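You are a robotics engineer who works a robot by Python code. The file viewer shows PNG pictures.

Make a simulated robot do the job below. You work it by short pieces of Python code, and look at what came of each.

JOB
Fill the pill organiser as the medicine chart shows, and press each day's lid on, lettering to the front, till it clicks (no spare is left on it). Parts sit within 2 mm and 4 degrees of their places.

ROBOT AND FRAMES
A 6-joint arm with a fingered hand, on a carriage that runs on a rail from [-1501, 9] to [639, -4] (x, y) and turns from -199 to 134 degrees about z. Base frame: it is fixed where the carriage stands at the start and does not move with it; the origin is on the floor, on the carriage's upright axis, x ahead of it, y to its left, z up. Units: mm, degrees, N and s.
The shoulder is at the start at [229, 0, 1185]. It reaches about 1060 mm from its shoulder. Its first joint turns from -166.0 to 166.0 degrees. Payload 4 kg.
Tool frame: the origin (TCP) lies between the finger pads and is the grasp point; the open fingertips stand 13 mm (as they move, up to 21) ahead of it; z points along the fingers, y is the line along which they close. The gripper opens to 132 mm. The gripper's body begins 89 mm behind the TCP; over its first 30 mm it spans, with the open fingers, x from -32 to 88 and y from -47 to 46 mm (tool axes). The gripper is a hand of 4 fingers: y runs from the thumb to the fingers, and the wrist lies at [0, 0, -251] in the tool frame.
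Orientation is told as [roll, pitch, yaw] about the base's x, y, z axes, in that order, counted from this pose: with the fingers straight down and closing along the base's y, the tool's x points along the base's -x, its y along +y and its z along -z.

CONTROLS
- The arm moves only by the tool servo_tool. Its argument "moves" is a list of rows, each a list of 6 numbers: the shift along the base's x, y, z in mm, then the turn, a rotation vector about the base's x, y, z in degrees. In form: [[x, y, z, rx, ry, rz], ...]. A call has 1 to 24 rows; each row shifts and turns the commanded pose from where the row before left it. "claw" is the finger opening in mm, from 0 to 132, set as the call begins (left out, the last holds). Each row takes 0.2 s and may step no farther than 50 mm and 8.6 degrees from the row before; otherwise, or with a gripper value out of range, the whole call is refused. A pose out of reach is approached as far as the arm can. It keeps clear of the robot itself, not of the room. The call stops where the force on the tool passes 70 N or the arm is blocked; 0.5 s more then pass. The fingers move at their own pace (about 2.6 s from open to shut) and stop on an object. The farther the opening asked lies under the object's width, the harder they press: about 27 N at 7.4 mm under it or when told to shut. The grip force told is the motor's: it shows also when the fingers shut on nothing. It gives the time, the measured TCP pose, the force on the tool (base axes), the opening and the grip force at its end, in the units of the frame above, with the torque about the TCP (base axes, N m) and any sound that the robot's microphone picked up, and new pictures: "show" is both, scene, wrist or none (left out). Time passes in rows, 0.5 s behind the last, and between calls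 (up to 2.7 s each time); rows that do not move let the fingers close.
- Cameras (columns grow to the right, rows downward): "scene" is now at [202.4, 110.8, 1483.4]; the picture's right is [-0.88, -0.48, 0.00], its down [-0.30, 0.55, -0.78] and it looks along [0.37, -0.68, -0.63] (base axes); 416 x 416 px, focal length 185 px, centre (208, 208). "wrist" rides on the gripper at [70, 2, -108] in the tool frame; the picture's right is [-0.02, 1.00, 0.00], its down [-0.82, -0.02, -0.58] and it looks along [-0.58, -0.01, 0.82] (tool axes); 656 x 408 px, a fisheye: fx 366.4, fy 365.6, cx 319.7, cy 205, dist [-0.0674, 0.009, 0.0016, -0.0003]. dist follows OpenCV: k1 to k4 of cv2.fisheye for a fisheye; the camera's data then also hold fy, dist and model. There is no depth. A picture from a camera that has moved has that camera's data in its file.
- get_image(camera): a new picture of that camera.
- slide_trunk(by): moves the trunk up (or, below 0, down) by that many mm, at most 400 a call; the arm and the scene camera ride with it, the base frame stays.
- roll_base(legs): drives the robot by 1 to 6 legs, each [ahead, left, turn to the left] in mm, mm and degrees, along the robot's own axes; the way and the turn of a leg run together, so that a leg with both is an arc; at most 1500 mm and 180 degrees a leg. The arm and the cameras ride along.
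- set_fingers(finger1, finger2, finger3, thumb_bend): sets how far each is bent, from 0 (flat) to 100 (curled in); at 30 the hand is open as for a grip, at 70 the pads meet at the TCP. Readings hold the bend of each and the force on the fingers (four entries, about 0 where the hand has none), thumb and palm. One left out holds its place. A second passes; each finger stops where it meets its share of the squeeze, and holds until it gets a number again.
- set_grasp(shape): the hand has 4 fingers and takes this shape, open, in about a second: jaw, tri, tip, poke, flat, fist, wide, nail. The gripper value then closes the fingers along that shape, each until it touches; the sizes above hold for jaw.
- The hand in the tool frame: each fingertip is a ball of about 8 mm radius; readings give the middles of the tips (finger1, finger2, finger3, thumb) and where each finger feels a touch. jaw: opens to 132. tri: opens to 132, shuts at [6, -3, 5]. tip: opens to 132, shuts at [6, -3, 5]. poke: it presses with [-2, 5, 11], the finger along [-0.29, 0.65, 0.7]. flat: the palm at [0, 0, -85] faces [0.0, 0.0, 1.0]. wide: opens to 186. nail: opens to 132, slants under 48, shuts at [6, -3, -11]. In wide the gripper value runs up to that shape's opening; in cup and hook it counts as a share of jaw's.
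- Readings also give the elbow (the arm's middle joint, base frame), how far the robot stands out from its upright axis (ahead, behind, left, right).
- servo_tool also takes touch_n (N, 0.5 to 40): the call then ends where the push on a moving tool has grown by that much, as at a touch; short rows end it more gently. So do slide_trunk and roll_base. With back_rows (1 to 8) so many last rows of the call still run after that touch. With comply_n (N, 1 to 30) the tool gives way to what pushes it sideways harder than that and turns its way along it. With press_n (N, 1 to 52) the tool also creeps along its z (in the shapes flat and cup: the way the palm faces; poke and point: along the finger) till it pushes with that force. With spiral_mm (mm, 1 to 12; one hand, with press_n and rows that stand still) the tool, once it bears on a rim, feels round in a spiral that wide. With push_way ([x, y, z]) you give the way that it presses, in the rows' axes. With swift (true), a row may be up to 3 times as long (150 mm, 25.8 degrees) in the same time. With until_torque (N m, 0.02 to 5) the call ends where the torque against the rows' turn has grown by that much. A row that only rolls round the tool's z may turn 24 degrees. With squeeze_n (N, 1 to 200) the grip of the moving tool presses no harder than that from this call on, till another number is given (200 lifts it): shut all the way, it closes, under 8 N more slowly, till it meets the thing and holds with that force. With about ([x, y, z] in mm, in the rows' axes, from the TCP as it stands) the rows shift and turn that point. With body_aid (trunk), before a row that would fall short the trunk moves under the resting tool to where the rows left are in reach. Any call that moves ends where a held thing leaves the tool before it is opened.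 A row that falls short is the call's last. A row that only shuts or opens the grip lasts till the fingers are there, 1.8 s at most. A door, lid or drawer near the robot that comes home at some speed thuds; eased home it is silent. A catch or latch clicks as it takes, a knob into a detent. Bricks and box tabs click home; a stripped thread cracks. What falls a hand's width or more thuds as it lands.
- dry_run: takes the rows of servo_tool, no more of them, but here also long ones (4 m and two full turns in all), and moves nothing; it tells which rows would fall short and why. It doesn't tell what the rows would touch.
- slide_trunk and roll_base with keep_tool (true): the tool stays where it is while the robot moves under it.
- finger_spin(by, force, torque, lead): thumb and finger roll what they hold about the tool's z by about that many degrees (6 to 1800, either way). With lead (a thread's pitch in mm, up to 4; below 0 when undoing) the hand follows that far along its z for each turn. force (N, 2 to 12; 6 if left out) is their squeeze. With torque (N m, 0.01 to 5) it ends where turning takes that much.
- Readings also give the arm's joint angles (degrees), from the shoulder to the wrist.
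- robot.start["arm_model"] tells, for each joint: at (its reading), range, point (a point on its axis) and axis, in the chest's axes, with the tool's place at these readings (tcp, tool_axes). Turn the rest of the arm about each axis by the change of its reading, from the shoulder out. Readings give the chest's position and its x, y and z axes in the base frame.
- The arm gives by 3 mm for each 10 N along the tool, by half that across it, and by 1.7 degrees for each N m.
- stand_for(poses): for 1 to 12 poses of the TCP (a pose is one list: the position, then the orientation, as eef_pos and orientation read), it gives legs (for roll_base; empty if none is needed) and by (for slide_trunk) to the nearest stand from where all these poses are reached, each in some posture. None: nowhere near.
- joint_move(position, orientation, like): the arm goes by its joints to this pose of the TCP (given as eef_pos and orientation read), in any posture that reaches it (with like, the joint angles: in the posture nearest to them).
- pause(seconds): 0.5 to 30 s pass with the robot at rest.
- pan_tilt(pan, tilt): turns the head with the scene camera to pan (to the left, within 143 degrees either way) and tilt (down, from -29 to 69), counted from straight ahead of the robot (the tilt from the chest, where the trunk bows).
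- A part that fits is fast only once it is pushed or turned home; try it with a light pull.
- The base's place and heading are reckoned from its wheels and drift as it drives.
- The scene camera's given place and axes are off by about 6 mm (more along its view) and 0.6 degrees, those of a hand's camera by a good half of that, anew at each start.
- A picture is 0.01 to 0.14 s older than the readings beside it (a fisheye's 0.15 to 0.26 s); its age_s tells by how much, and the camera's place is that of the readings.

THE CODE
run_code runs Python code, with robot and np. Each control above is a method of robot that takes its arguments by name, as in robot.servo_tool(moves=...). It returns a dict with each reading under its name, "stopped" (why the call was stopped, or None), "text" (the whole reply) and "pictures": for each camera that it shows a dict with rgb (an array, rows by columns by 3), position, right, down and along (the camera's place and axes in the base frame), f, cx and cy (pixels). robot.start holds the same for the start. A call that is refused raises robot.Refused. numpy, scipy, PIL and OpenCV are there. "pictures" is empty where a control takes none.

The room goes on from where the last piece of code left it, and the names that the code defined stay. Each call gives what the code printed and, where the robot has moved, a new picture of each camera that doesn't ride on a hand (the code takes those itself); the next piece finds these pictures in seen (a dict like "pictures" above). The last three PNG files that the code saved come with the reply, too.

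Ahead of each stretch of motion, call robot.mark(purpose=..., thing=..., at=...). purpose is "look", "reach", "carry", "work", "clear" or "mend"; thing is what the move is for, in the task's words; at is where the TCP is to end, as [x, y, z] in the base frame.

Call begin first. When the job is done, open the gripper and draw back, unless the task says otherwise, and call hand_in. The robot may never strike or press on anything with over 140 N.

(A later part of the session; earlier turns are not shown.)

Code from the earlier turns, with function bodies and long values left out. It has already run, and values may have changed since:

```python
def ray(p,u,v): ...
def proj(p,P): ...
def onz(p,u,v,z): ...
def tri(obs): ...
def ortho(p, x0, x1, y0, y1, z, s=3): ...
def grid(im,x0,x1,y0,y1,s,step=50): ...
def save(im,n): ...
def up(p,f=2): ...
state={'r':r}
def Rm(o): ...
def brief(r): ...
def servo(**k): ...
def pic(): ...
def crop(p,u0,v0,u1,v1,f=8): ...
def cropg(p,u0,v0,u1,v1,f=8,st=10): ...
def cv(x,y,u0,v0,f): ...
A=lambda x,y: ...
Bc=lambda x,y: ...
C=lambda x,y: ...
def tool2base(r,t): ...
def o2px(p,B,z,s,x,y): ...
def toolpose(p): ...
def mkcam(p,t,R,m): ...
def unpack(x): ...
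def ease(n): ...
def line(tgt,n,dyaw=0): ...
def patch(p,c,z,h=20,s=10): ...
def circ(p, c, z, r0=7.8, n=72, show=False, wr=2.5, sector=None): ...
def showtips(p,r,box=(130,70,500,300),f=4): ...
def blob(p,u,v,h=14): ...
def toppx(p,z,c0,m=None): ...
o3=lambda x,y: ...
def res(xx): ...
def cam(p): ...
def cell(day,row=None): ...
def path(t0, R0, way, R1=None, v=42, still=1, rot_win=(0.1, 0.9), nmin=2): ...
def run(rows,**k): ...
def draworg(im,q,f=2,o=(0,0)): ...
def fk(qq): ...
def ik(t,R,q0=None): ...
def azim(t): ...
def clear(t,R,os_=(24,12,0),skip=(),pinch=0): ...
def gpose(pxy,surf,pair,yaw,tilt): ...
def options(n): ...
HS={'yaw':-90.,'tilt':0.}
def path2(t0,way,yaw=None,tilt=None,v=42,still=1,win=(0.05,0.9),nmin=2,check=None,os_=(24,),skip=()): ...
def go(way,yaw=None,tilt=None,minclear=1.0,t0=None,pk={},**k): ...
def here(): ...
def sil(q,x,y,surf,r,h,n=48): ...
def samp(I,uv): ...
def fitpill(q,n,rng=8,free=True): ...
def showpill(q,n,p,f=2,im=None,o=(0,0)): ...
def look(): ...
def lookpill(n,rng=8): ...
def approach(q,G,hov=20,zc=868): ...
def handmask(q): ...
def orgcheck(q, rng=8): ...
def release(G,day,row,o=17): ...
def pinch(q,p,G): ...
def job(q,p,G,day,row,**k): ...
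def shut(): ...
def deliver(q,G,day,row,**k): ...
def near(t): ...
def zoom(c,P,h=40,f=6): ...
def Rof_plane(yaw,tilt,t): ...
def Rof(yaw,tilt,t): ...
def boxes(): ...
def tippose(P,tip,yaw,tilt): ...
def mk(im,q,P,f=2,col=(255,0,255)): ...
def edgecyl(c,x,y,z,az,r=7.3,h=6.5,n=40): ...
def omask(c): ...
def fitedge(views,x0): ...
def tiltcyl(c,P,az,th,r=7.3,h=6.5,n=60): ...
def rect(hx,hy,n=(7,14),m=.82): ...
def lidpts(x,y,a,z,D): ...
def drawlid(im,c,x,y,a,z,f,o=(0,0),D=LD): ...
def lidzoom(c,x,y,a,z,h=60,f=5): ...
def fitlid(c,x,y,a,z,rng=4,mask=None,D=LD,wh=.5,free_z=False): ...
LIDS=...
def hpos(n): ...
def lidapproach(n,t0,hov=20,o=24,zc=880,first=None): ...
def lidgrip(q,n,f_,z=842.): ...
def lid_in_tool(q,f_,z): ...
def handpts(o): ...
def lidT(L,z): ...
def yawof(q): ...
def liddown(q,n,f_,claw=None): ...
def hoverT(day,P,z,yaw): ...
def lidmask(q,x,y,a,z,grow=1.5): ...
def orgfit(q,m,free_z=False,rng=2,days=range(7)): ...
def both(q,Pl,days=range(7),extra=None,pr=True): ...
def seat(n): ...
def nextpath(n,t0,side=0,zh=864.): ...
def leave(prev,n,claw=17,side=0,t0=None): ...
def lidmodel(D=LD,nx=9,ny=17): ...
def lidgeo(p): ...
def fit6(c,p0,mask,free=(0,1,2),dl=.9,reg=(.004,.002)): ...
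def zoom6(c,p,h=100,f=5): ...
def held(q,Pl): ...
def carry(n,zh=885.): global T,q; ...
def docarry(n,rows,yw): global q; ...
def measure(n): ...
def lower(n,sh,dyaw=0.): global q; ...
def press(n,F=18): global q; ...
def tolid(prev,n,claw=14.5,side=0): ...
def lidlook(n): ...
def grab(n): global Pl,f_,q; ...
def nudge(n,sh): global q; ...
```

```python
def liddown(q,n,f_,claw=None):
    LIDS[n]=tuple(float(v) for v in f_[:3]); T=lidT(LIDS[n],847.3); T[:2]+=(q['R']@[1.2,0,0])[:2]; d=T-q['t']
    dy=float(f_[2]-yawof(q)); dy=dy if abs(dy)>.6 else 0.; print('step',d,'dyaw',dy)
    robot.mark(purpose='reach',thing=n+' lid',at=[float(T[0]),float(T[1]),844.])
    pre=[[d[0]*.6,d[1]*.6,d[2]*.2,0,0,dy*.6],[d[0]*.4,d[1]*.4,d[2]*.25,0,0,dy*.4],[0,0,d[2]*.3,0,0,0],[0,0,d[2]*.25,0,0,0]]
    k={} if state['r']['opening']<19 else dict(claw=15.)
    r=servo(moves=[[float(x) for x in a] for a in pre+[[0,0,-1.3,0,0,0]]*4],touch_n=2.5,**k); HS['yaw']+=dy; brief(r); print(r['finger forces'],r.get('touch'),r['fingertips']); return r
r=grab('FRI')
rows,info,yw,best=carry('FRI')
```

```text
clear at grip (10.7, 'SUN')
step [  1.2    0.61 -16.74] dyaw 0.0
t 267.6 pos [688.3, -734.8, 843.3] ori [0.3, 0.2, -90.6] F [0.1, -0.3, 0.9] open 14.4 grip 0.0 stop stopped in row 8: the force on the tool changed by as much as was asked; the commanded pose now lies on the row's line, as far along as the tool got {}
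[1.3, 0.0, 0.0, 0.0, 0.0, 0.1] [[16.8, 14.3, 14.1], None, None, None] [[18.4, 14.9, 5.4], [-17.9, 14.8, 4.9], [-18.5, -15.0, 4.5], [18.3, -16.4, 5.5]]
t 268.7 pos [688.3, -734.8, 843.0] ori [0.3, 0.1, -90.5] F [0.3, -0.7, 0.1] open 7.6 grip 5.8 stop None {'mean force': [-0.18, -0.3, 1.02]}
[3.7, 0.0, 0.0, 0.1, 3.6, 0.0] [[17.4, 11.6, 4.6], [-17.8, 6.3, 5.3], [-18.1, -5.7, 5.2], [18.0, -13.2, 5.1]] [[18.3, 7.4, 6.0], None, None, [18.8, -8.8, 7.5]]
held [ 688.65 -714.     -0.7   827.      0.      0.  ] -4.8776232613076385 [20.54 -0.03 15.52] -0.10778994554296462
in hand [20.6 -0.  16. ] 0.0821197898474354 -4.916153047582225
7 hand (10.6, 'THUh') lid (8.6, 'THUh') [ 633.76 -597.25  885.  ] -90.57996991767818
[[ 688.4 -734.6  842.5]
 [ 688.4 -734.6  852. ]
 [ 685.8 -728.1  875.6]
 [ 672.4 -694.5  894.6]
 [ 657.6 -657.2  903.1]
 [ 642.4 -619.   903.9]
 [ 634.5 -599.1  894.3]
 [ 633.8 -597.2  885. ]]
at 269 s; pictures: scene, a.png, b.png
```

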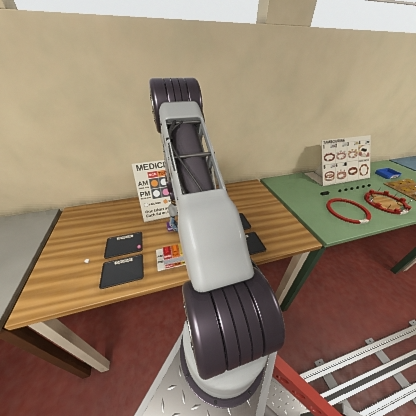

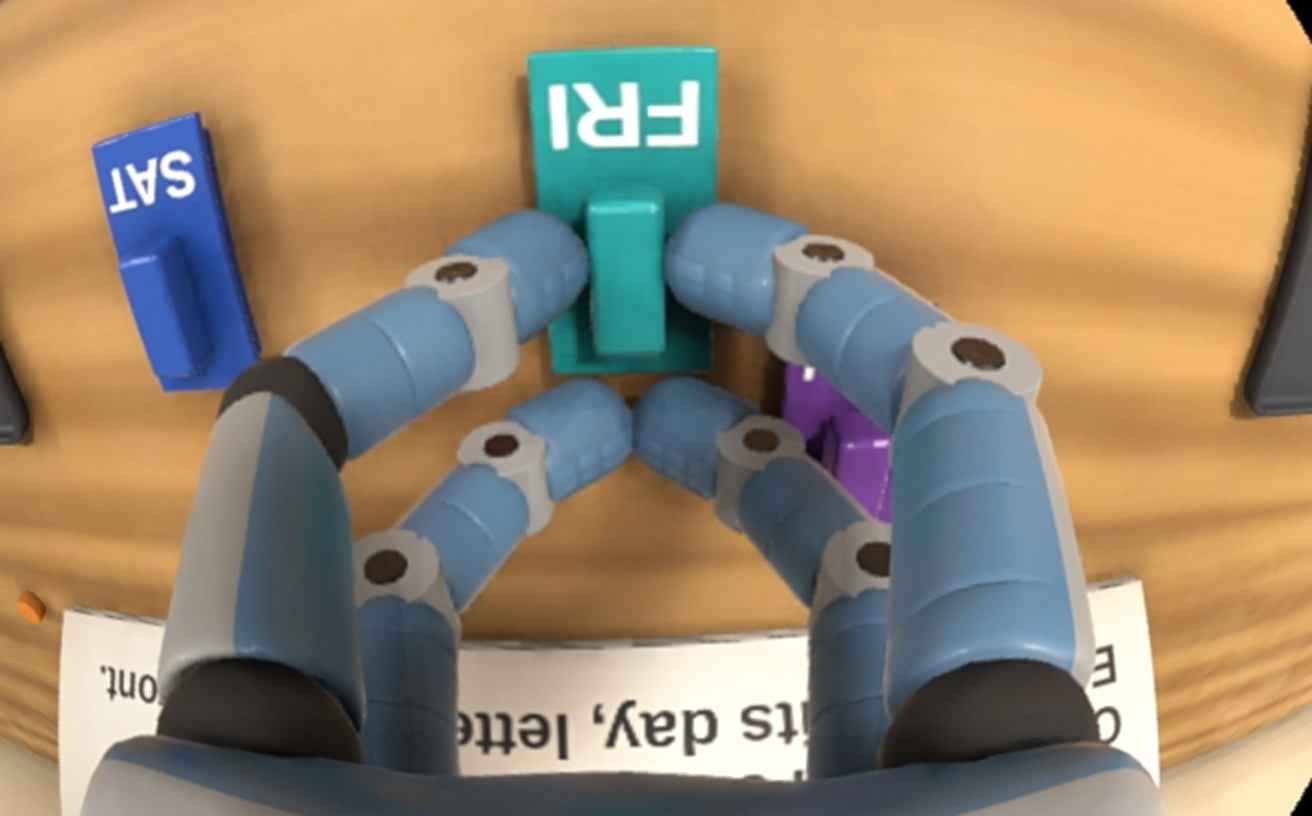

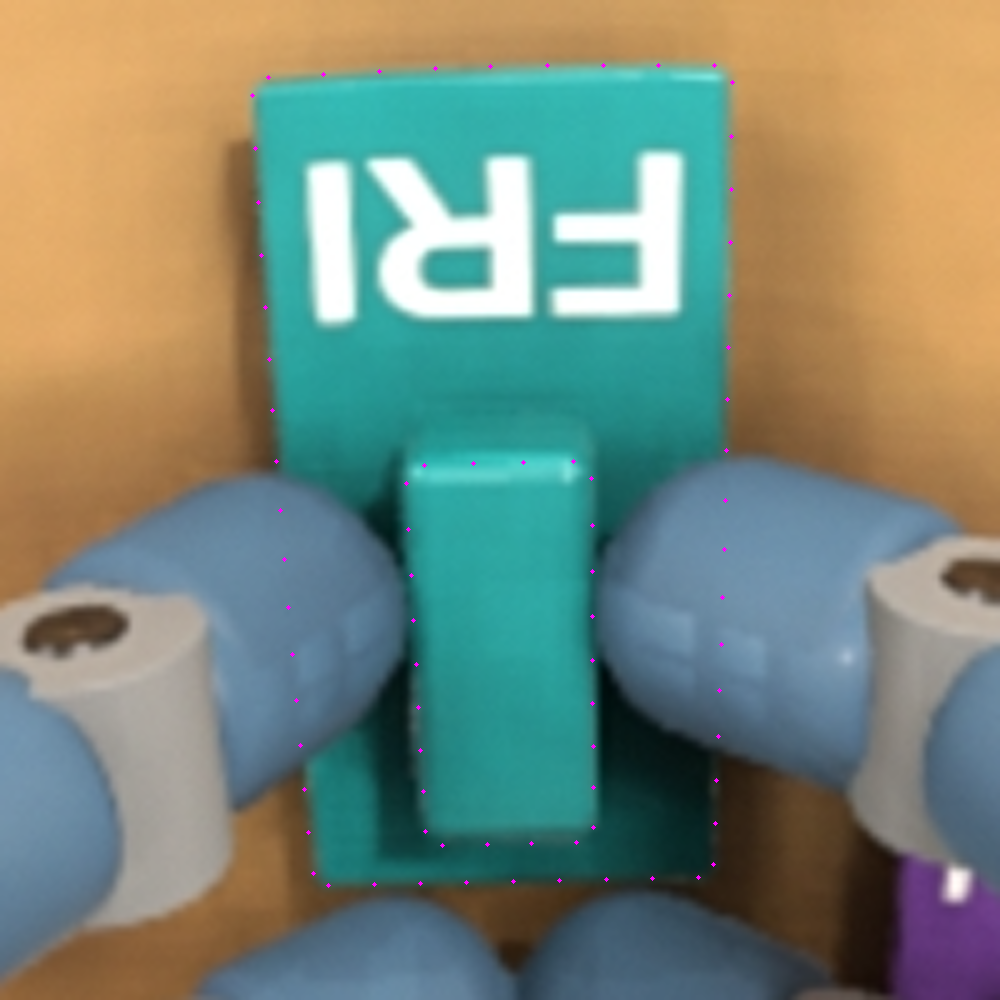

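```python
r=servo(moves=[[0]*6],claw=0,squeeze_n=12); brief(r); print(r['finger forces'])
assert min(r['finger forces'][0],r['finger forces'][4])>7
q=look(); rows,info,yw,best=carry('FRI')
sh=docarry('FRI',rows,yw)
```

```text
t 269.4 pos [688.3, -734.8, 843.1] ori [0.3, 0.2, -90.6] F [0.5, -0.8, 0.9] open 6.9 grip 11.1 stop None {'mean force': [0.11, 0.2, 0.98]}
[8.5, 0.1, 0.0, 0.0, 8.5, 0.1]
in hand [20.49 -0.4  16.  ] 0.3912927405767401 -4.89687947832423
7 hand (10.4, 'THUh') lid (8.6, 'THUh') [ 634.05 -597.15  885.  ] -90.83281143501601
[[ 688.4 -734.5  842.6]
 [ 688.4 -734.5  852.1]
 [ 685.8 -728.   875.7]
 [ 672.5 -694.4  894.6]
 [ 657.8 -657.1  903.1]
 [ 642.6 -618.9  903.9]
 [ 634.8 -599.   894.3]
 [ 634.  -597.1  885. ]]
t 271.4 pos [633.6, -596.6, 884.6] ori [0.0, -0.1, -91.1] F [0.6, -0.7, -1.3] open 6.9 grip 12.3 stop None {'mean force': [-0.06, -0.04, -0.11]}
[10.7, 0.1, 0.0, 0.0, 10.6, 0.0]
lid [ 633.4  -576.85   -1.04  868.73] -4.267317536065902 [20.34 -0.67 16.  ] 0.06138280437533039
org [ 668.72 -577.78   -0.48   -0.82] 69.56890869140625 78 -> shift [0.87 0.07] dyaw 0.5618159775438725
 by THU [ 668.49 -577.16   -0.68] -4.47 -> shift [0.83 0.15]
 by WED [ 702.46 -577.64   -0.84] -4.98 -> shift [0.56 0.11]
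at 271 s; pictures: scene, a.png, b.png
```

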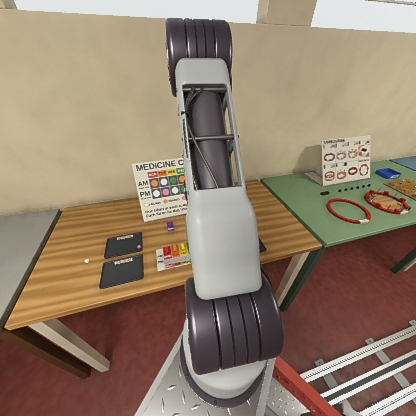

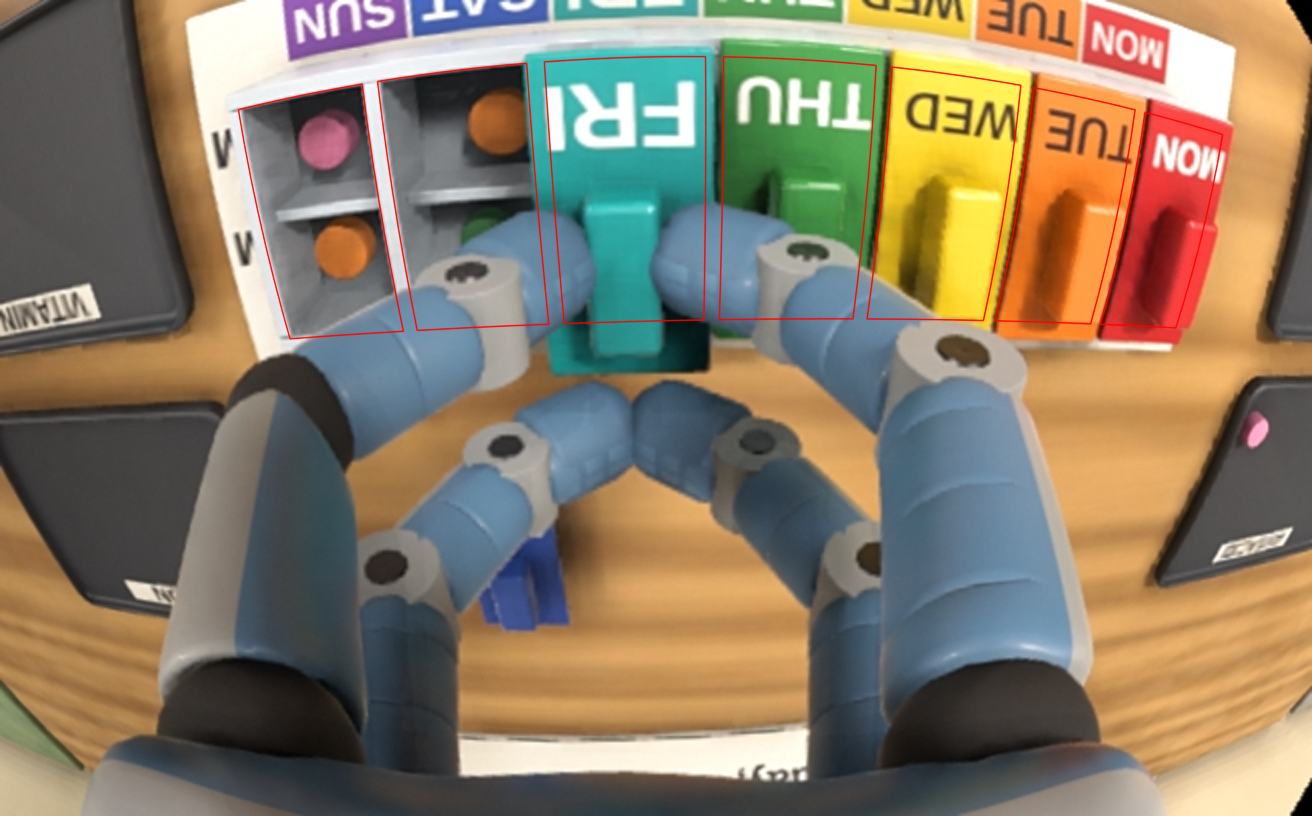

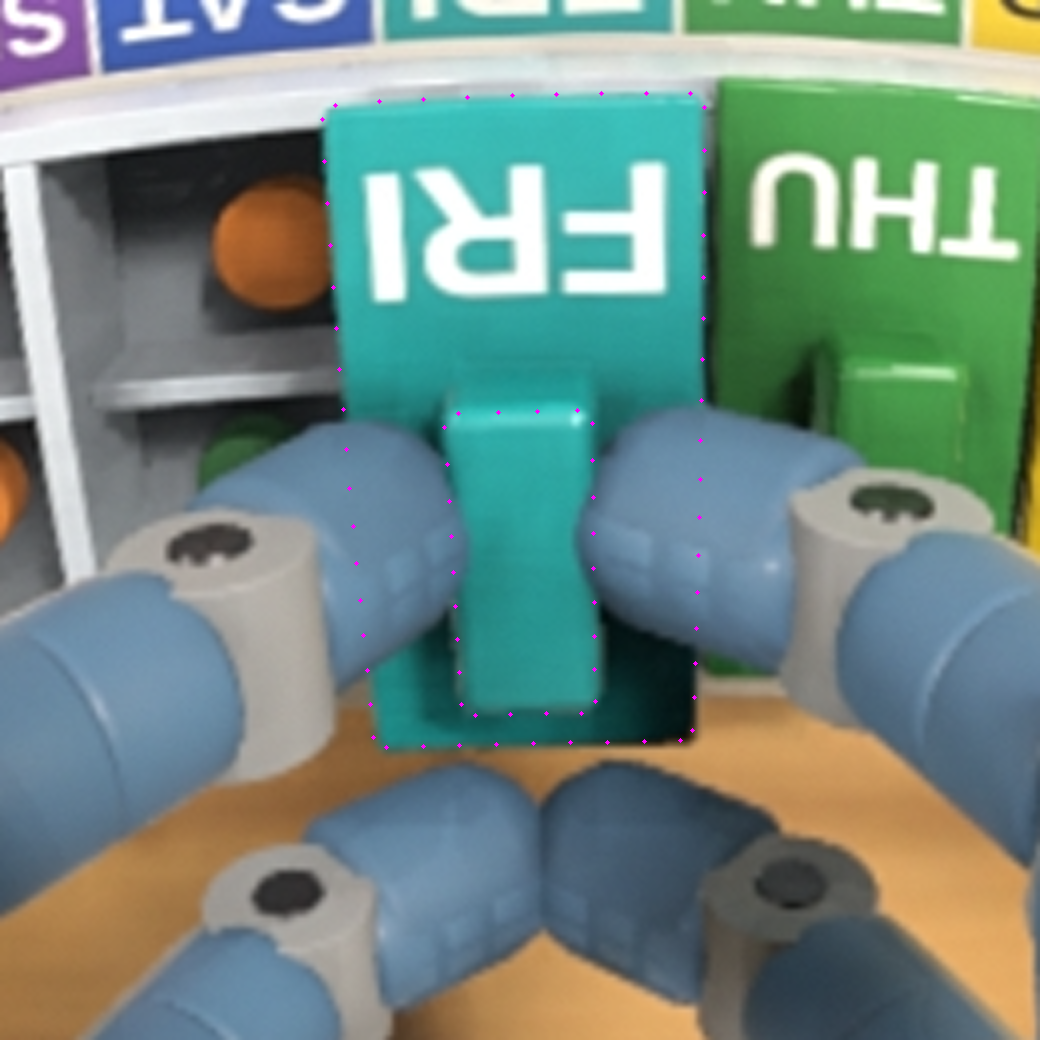

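```python
sh=lower('FRI',[.85,.2])
```

```text
t 273.4 pos [634.7, -597.6, 873.6] ori [0.0, -0.1, -91.1] F [-0.2, 0.8, 0.8] open 7.0 grip 11.6 stop stopped in row 7: the force on the tool changed by as much as was asked; the commanded pose now lies on the row's line, as far along as the tool got {}
[11.3, 0.1, 0.0, 0.0, 12.0, 0.1] [[18.1, 6.3, 5.5], None, None, [18.0, -8.5, 5.4]] [0.01, -0.03, 0.0] None
[ 635.28 -597.3   873.55]
lid [ 634.98 -576.97   -0.99  857.52] -3.9442727771594357 [20.33 -0.65 16.  ] 0.07072401575433984
org [ 668.68 -578.69   -0.88   -1.25] 67.21104431152344 77 -> shift [-0.75 -0.49] dyaw 0.11267493280068253
 by THU [ 668.81 -577.26   -1.02] -4.45 -> shift [-0.42  0.16]
 by WED [ 702.94 -577.5    -0.71] -4.71 -> shift [-0.53  0.37]
at 273 s; pictures: scene, a.png, b.png
```

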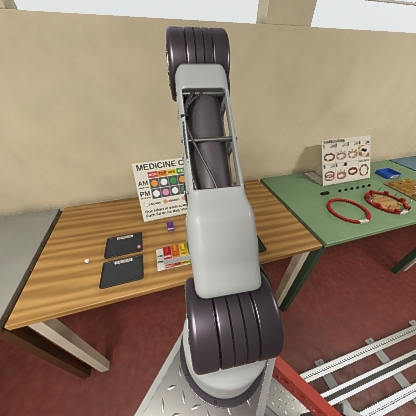

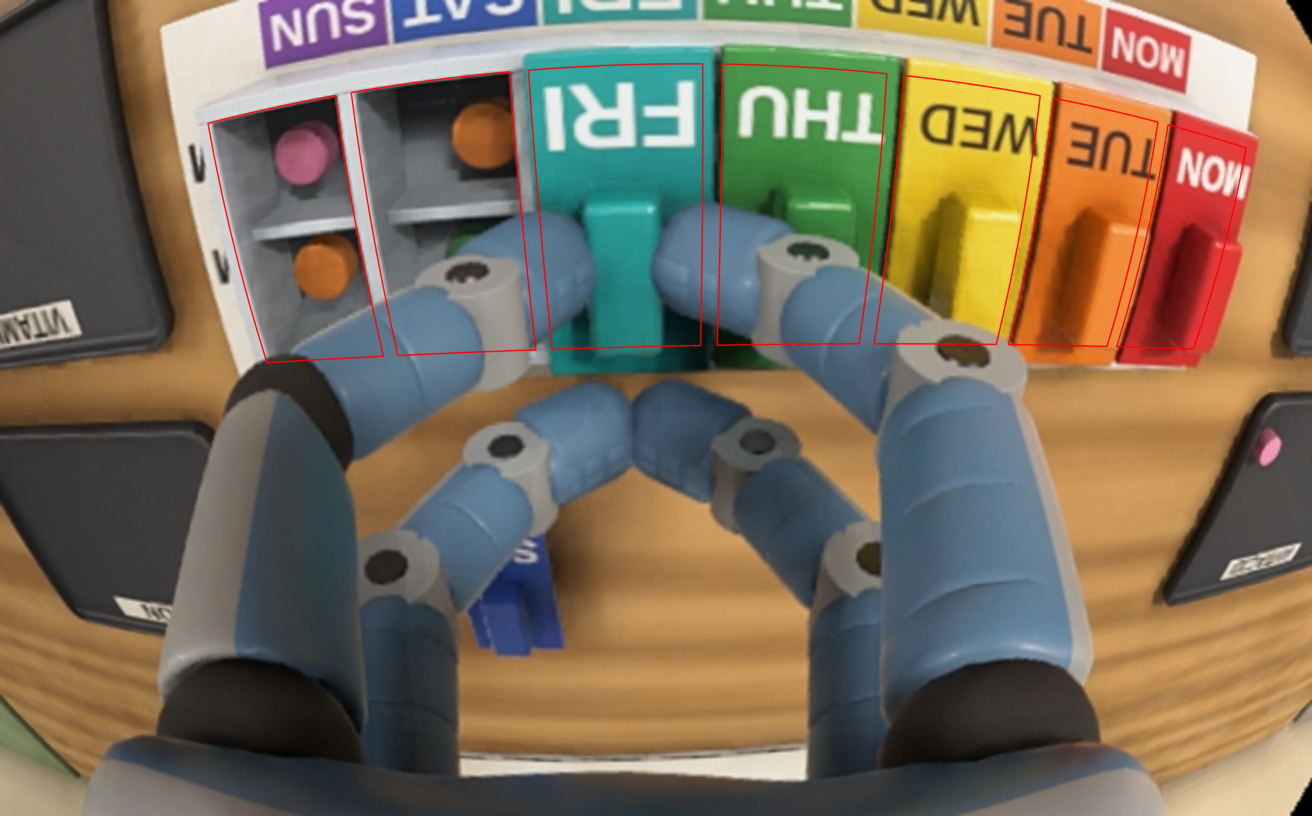

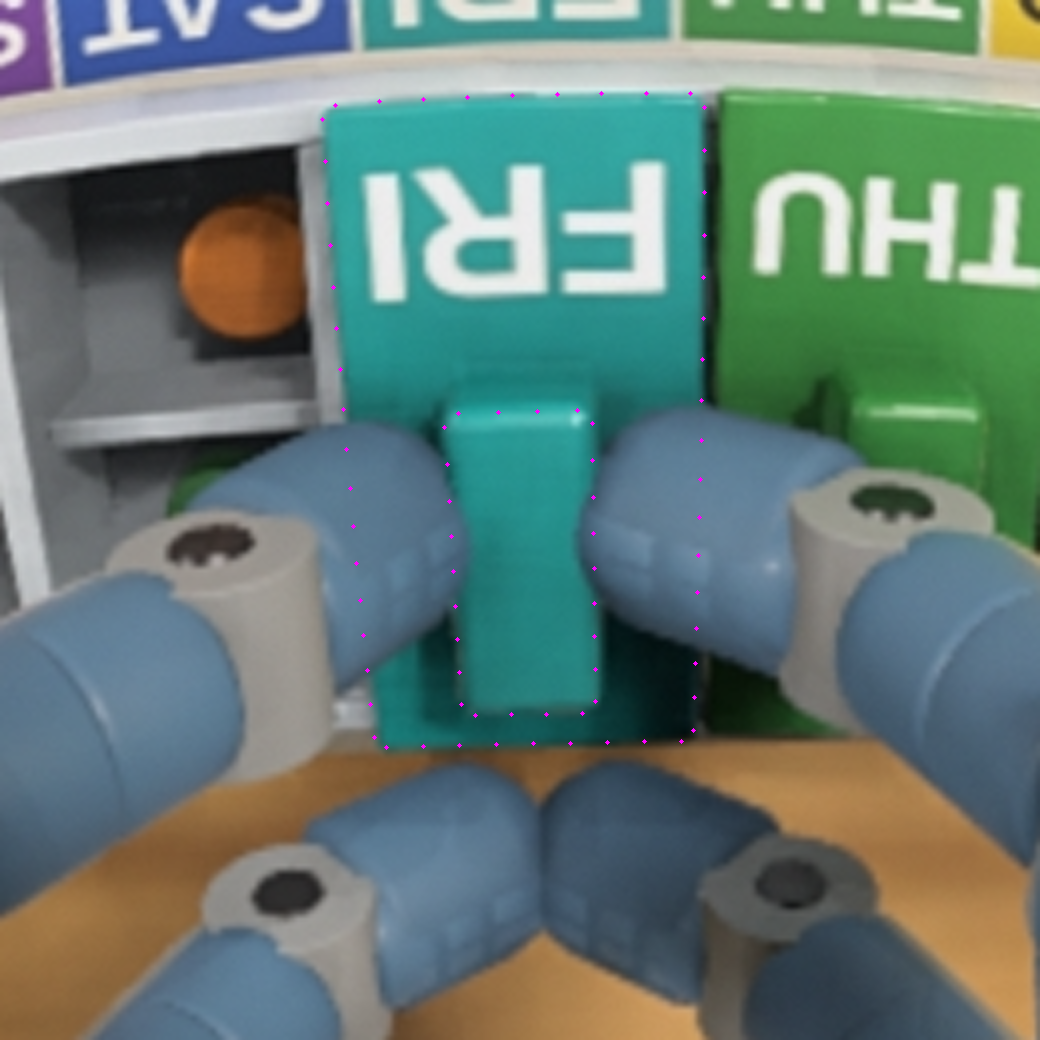

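```python
r=press('FRI')
```

```text
t 274.6 pos [634.4, -597.1, 872.2] ori [-0.1, 0.4, -91.0] F [0.0, 0.1, 17.7] open 7.6 grip 11.6 stop None {'mean force': [-0.26, 0.66, 13.14]}
heard snap [21.3, 0.0, 0.0, 0.0, 20.1, 0.0] [[18.0, 10.1, 6.1], None, None, [17.8, -10.2, 8.3]]
t 275.6 pos [634.3, -596.1, 873.4] ori [-0.2, -0.1, -91.1] F [0.4, -0.8, -4.9] open 7.2 grip 11.6 stop None {'mean force': [0.3, -0.06, -3.61]}
pull 8.257 None [9.9, 0.1, 0.0, 0.1, 9.5, 0.0]
[ 634.34 -596.21  872.84]
lid [ 634.11 -575.87   -0.49  856.79] -4.008543635443817 [20.37 -0.59 16.  ] 0.6522454274008975
org [ 667.74 -577.68   -0.75   -1.46] 69.200927734375 75 -> shift [-0.82 -0.66] dyaw -0.25679748221617055
 by THU [ 669.65 -576.51   -0.82] -4.84 -> shift [ 1.29 -0.18]
 by WED [ 702.16 -576.86   -0.97] -4.99 -> shift [-0.45 -0.09]
at 276 s; pictures: scene, a.png, b.png
```

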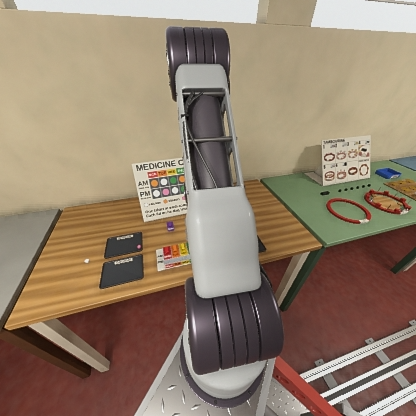

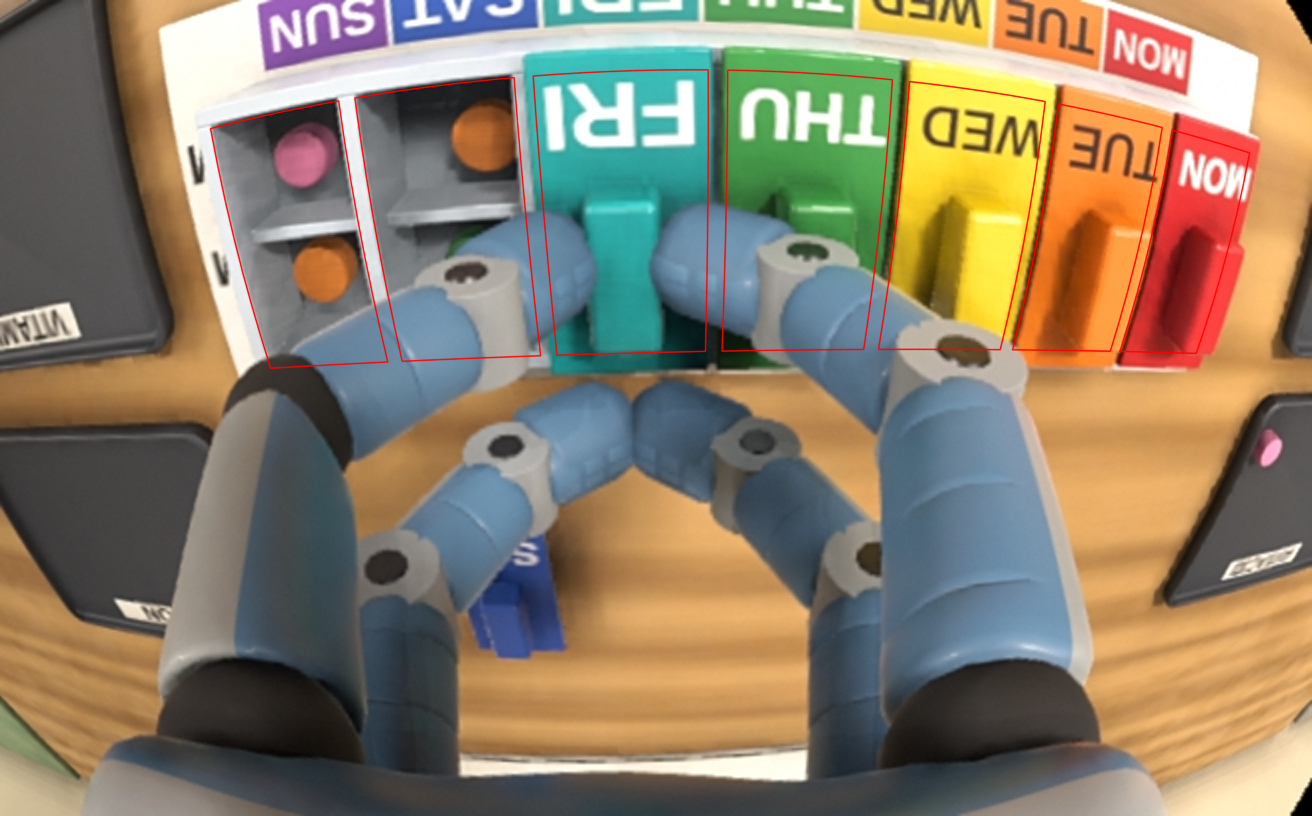

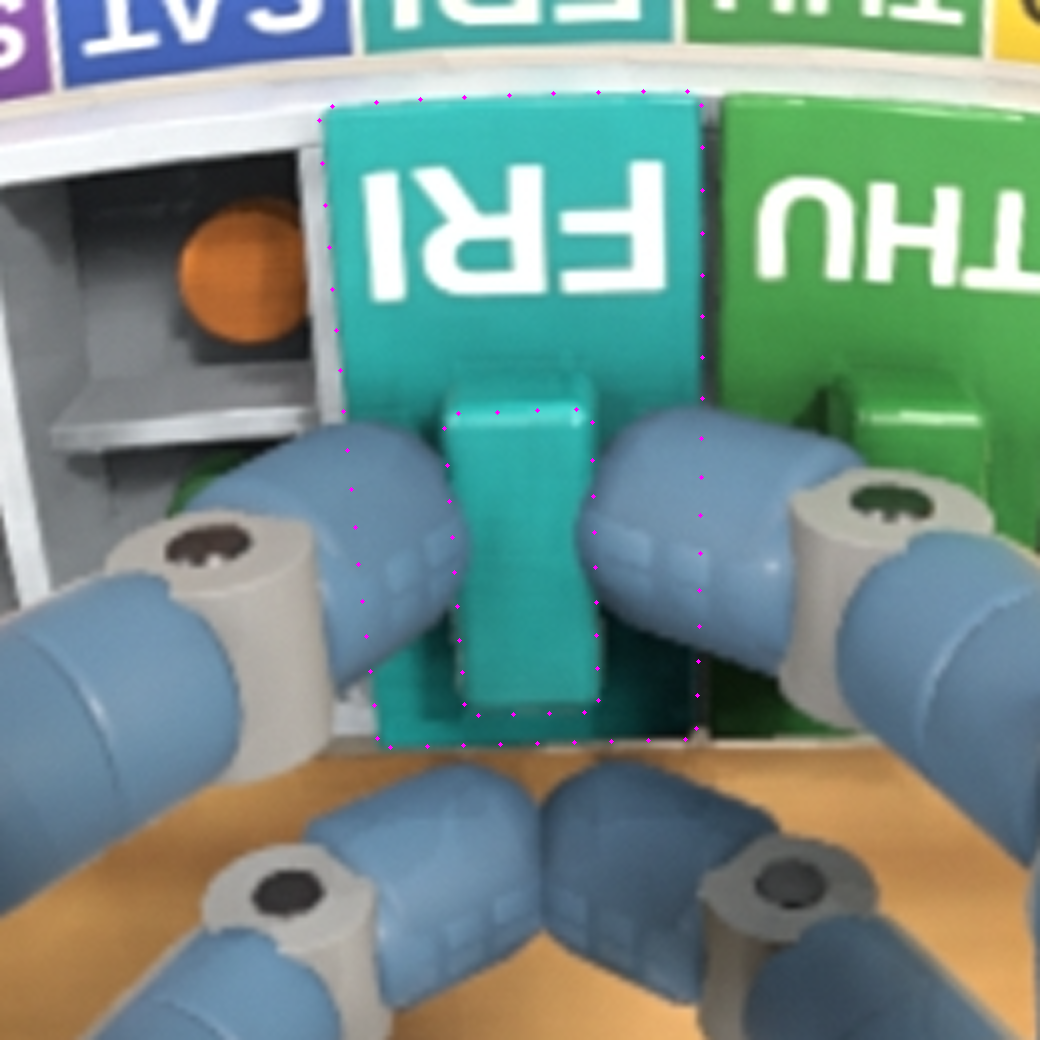

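```python
LIDS['SAT']=(587.3,-714.6,-.2)
r=tolid('FRI','SAT',claw=14.,side=-1.2)
q,f_=lidlook('SAT')
```

```text
7 (2.1, 'THUh') [(0.7, 'THUh'), (2.7, 'FRIh'), (12.7, 'FRIh'), (24.2, 'FRIh'), (36.8, 'SATh'), (24.3, 'SATh'), (17.5, 'SATh'), (13.1, 'SATh')]
released [0.0, 0.1, 0.0, 0.0, 0.0, 0.0] 12.2 [-0.1, -0.6, 0.5] None None
t 279.9 pos [587.4, -734.7, 865.4] ori [-0.1, -0.1, -90.2] F [-0.4, -0.3, 0.7] open 17.3 grip 0.0 stop None {'mean force': [-0.18, -0.54, 0.01]}
None
SAT fit [ 587.43 -713.73   -0.67] [ 587.65 -713.83    0.07] -5.017739471817806 was (587.3, -714.6, -0.2) tool (array([21.23, -0.  , 38.17]), np.float64(0.25103966449810855))
at 280 s; pictures: scene, a.png, b.png
```

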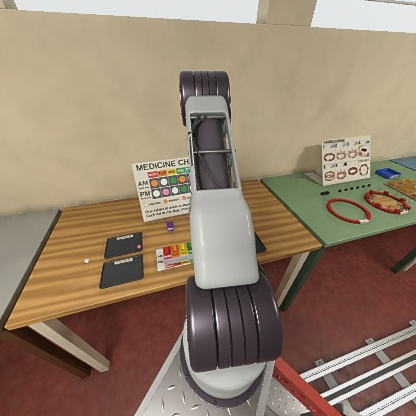

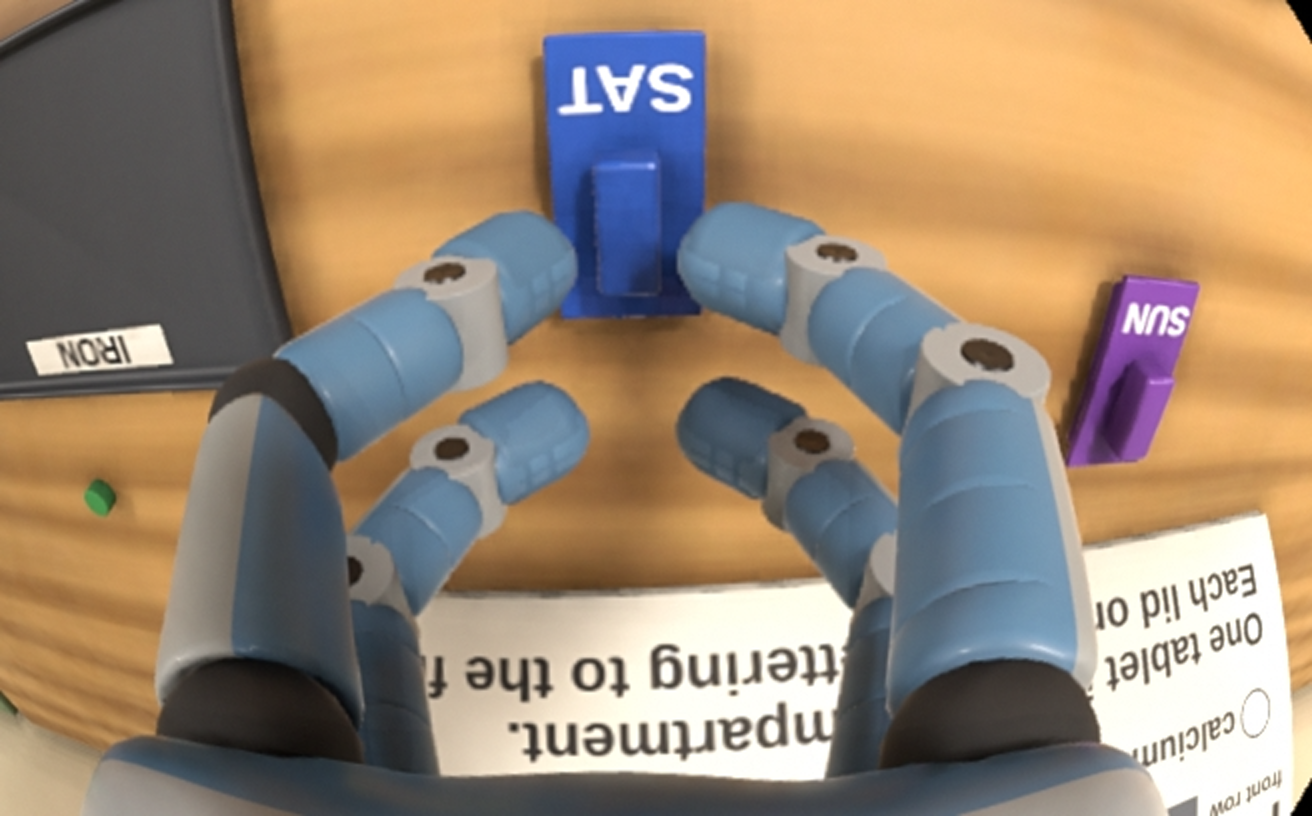

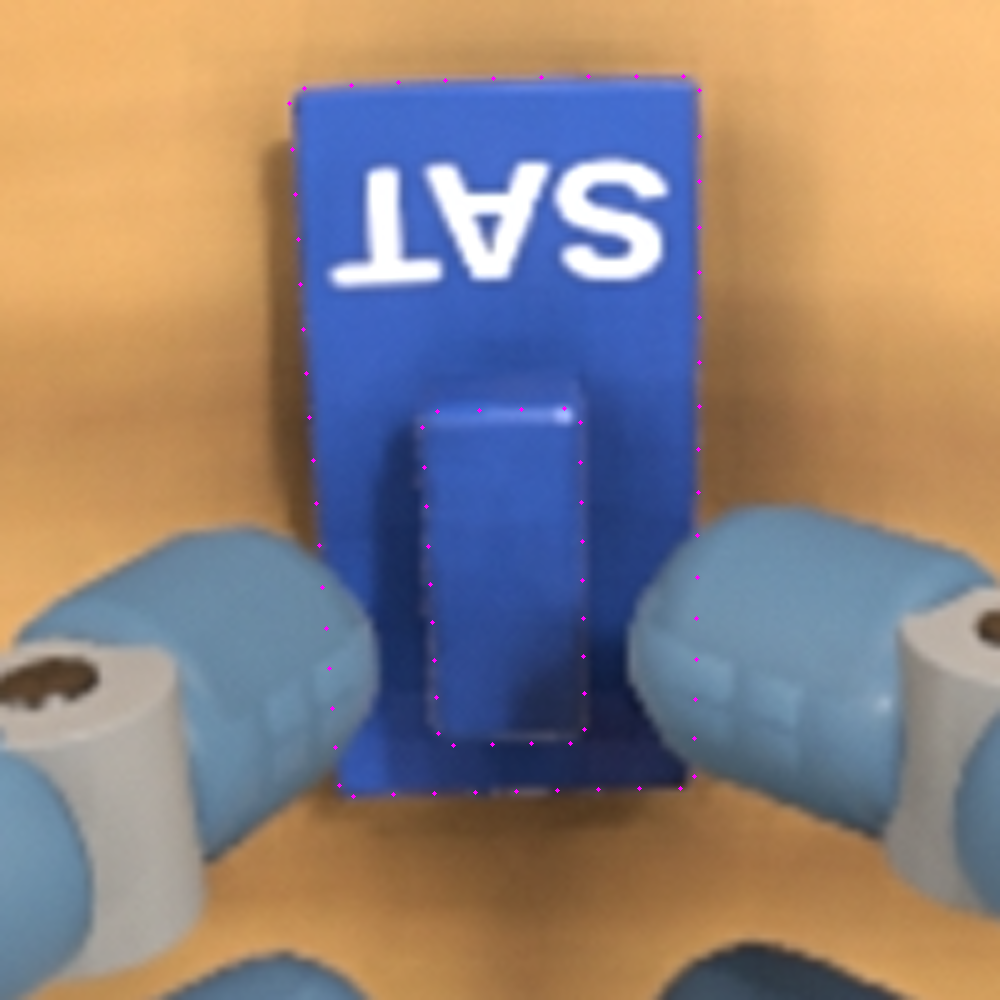

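```python
r=grab('SAT')
rows,info,yw,best=carry('SAT')
```

```text
clear at grip (57.9, 'ironrim0')
step [  0.03   1.38 -17.9 ] dyaw 0.0
t 281.8 pos [586.8, -733.9, 843.3] ori [-0.1, -0.1, -90.2] F [0.2, 0.4, 1.2] open 17.3 grip 0.1 stop None {}
[1.0, 0.0, 0.0, 0.0, 0.0, 0.0] [[17.2, 15.0, 14.2], None, None, None] [[17.8, 17.3, 4.8], [-17.9, 15.7, 4.7], [-17.9, -17.2, 5.2], [18.3, -17.5, 4.9]]
t 283.1 pos [587.3, -733.7, 843.5] ori [-0.1, -0.1, -90.3] F [-0.1, -0.6, 0.6] open 7.2 grip 11.5 stop None {'mean force': [0.23, 0.19, 1.53]}
[7.3, 0.0, 0.0, 0.0, 7.5, 0.0] [[17.6, 12.0, 4.3], [-18.2, 5.9, 3.9], [-17.3, -5.8, 4.3], [18.6, -11.8, 4.7]] [[18.8, 7.3, 5.0], None, None, [18.3, -7.1, 4.9]]
held [ 587.26 -713.37   -0.8   827.      0.      0.  ] -5.168007051773207 [20.54 -0.11 15.21] -0.4687833097616439
in hand [20.47 -0.14 16.  ] -0.5584468252315904 -5.300356302329961
7 hand (10.5, 'FRIh') lid (13.3, 'FRIh') [ 599.87 -596.67  885.  ] -89.75664174583468
[[ 587.3 -733.9  842.2]
 [ 587.3 -733.9  851.3]
 [ 587.8 -728.3  874.1]
 [ 590.8 -695.   894. ]
 [ 594.3 -657.3  903. ]
 [ 597.9 -618.3  903.9]
 [ 599.7 -598.5  893.8]
 [ 599.9 -596.7  885. ]]
at 283 s; pictures: scene, a.png, b.png
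```

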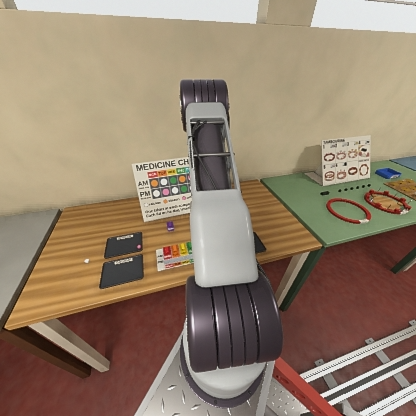

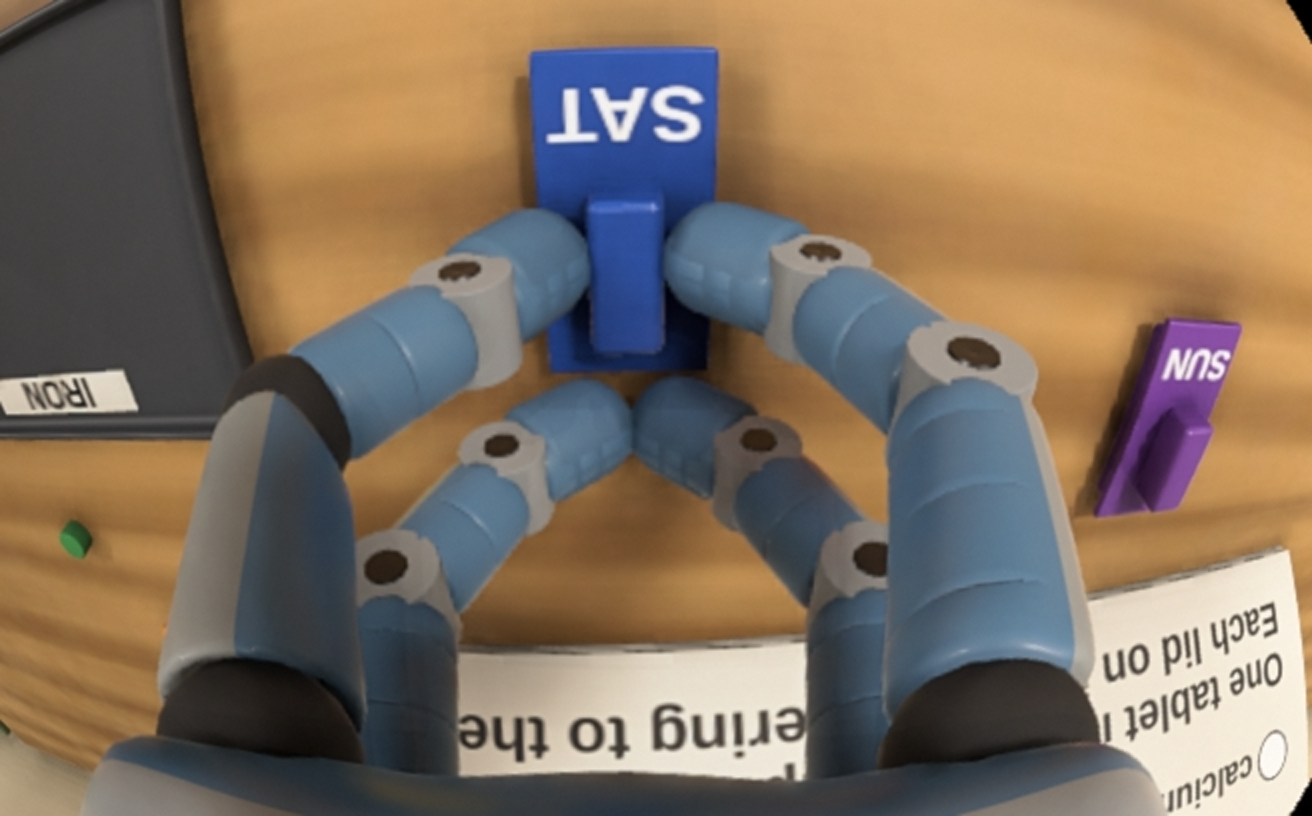

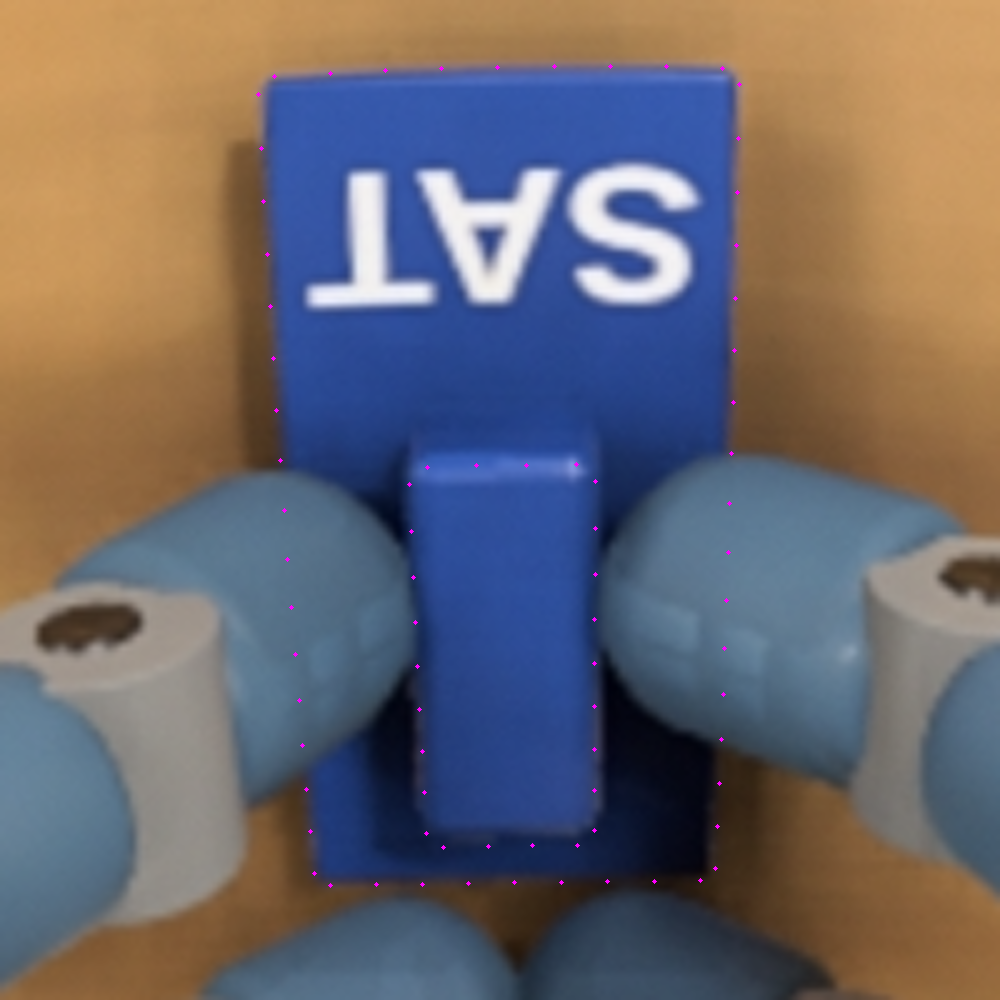

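```python
sh=docarry('SAT',rows,yw)
```

```text
t 285.2 pos [600.9, -597.0, 884.7] ori [0.0, 0.3, -89.6] F [0.0, -0.4, -0.2] open 7.2 grip 11.6 stop None {'mean force': [0.02, -0.01, -0.25]}
[10.2, 0.0, 0.0, 0.0, 10.5, 0.1]
lid [ 601.26 -576.73    0.02  868.48] -4.99268850319677 [20.35  0.45 16.  ] -0.29250735901022173
org [ 671.12 -578.27   -1.34    2.94] 69.968017578125 30 -> shift [1.18 0.77] dyaw -1.3625473288300192
 by THU [ 668.69 -577.24   -1.  ] -4.39 -> shift [-1.06  0.39]
 by FRI [ 634.86 -576.78   -0.33] -4.35 -> shift [-0.65  0.4 ]
at 285 s; pictures: scene, a.png, b.png
```

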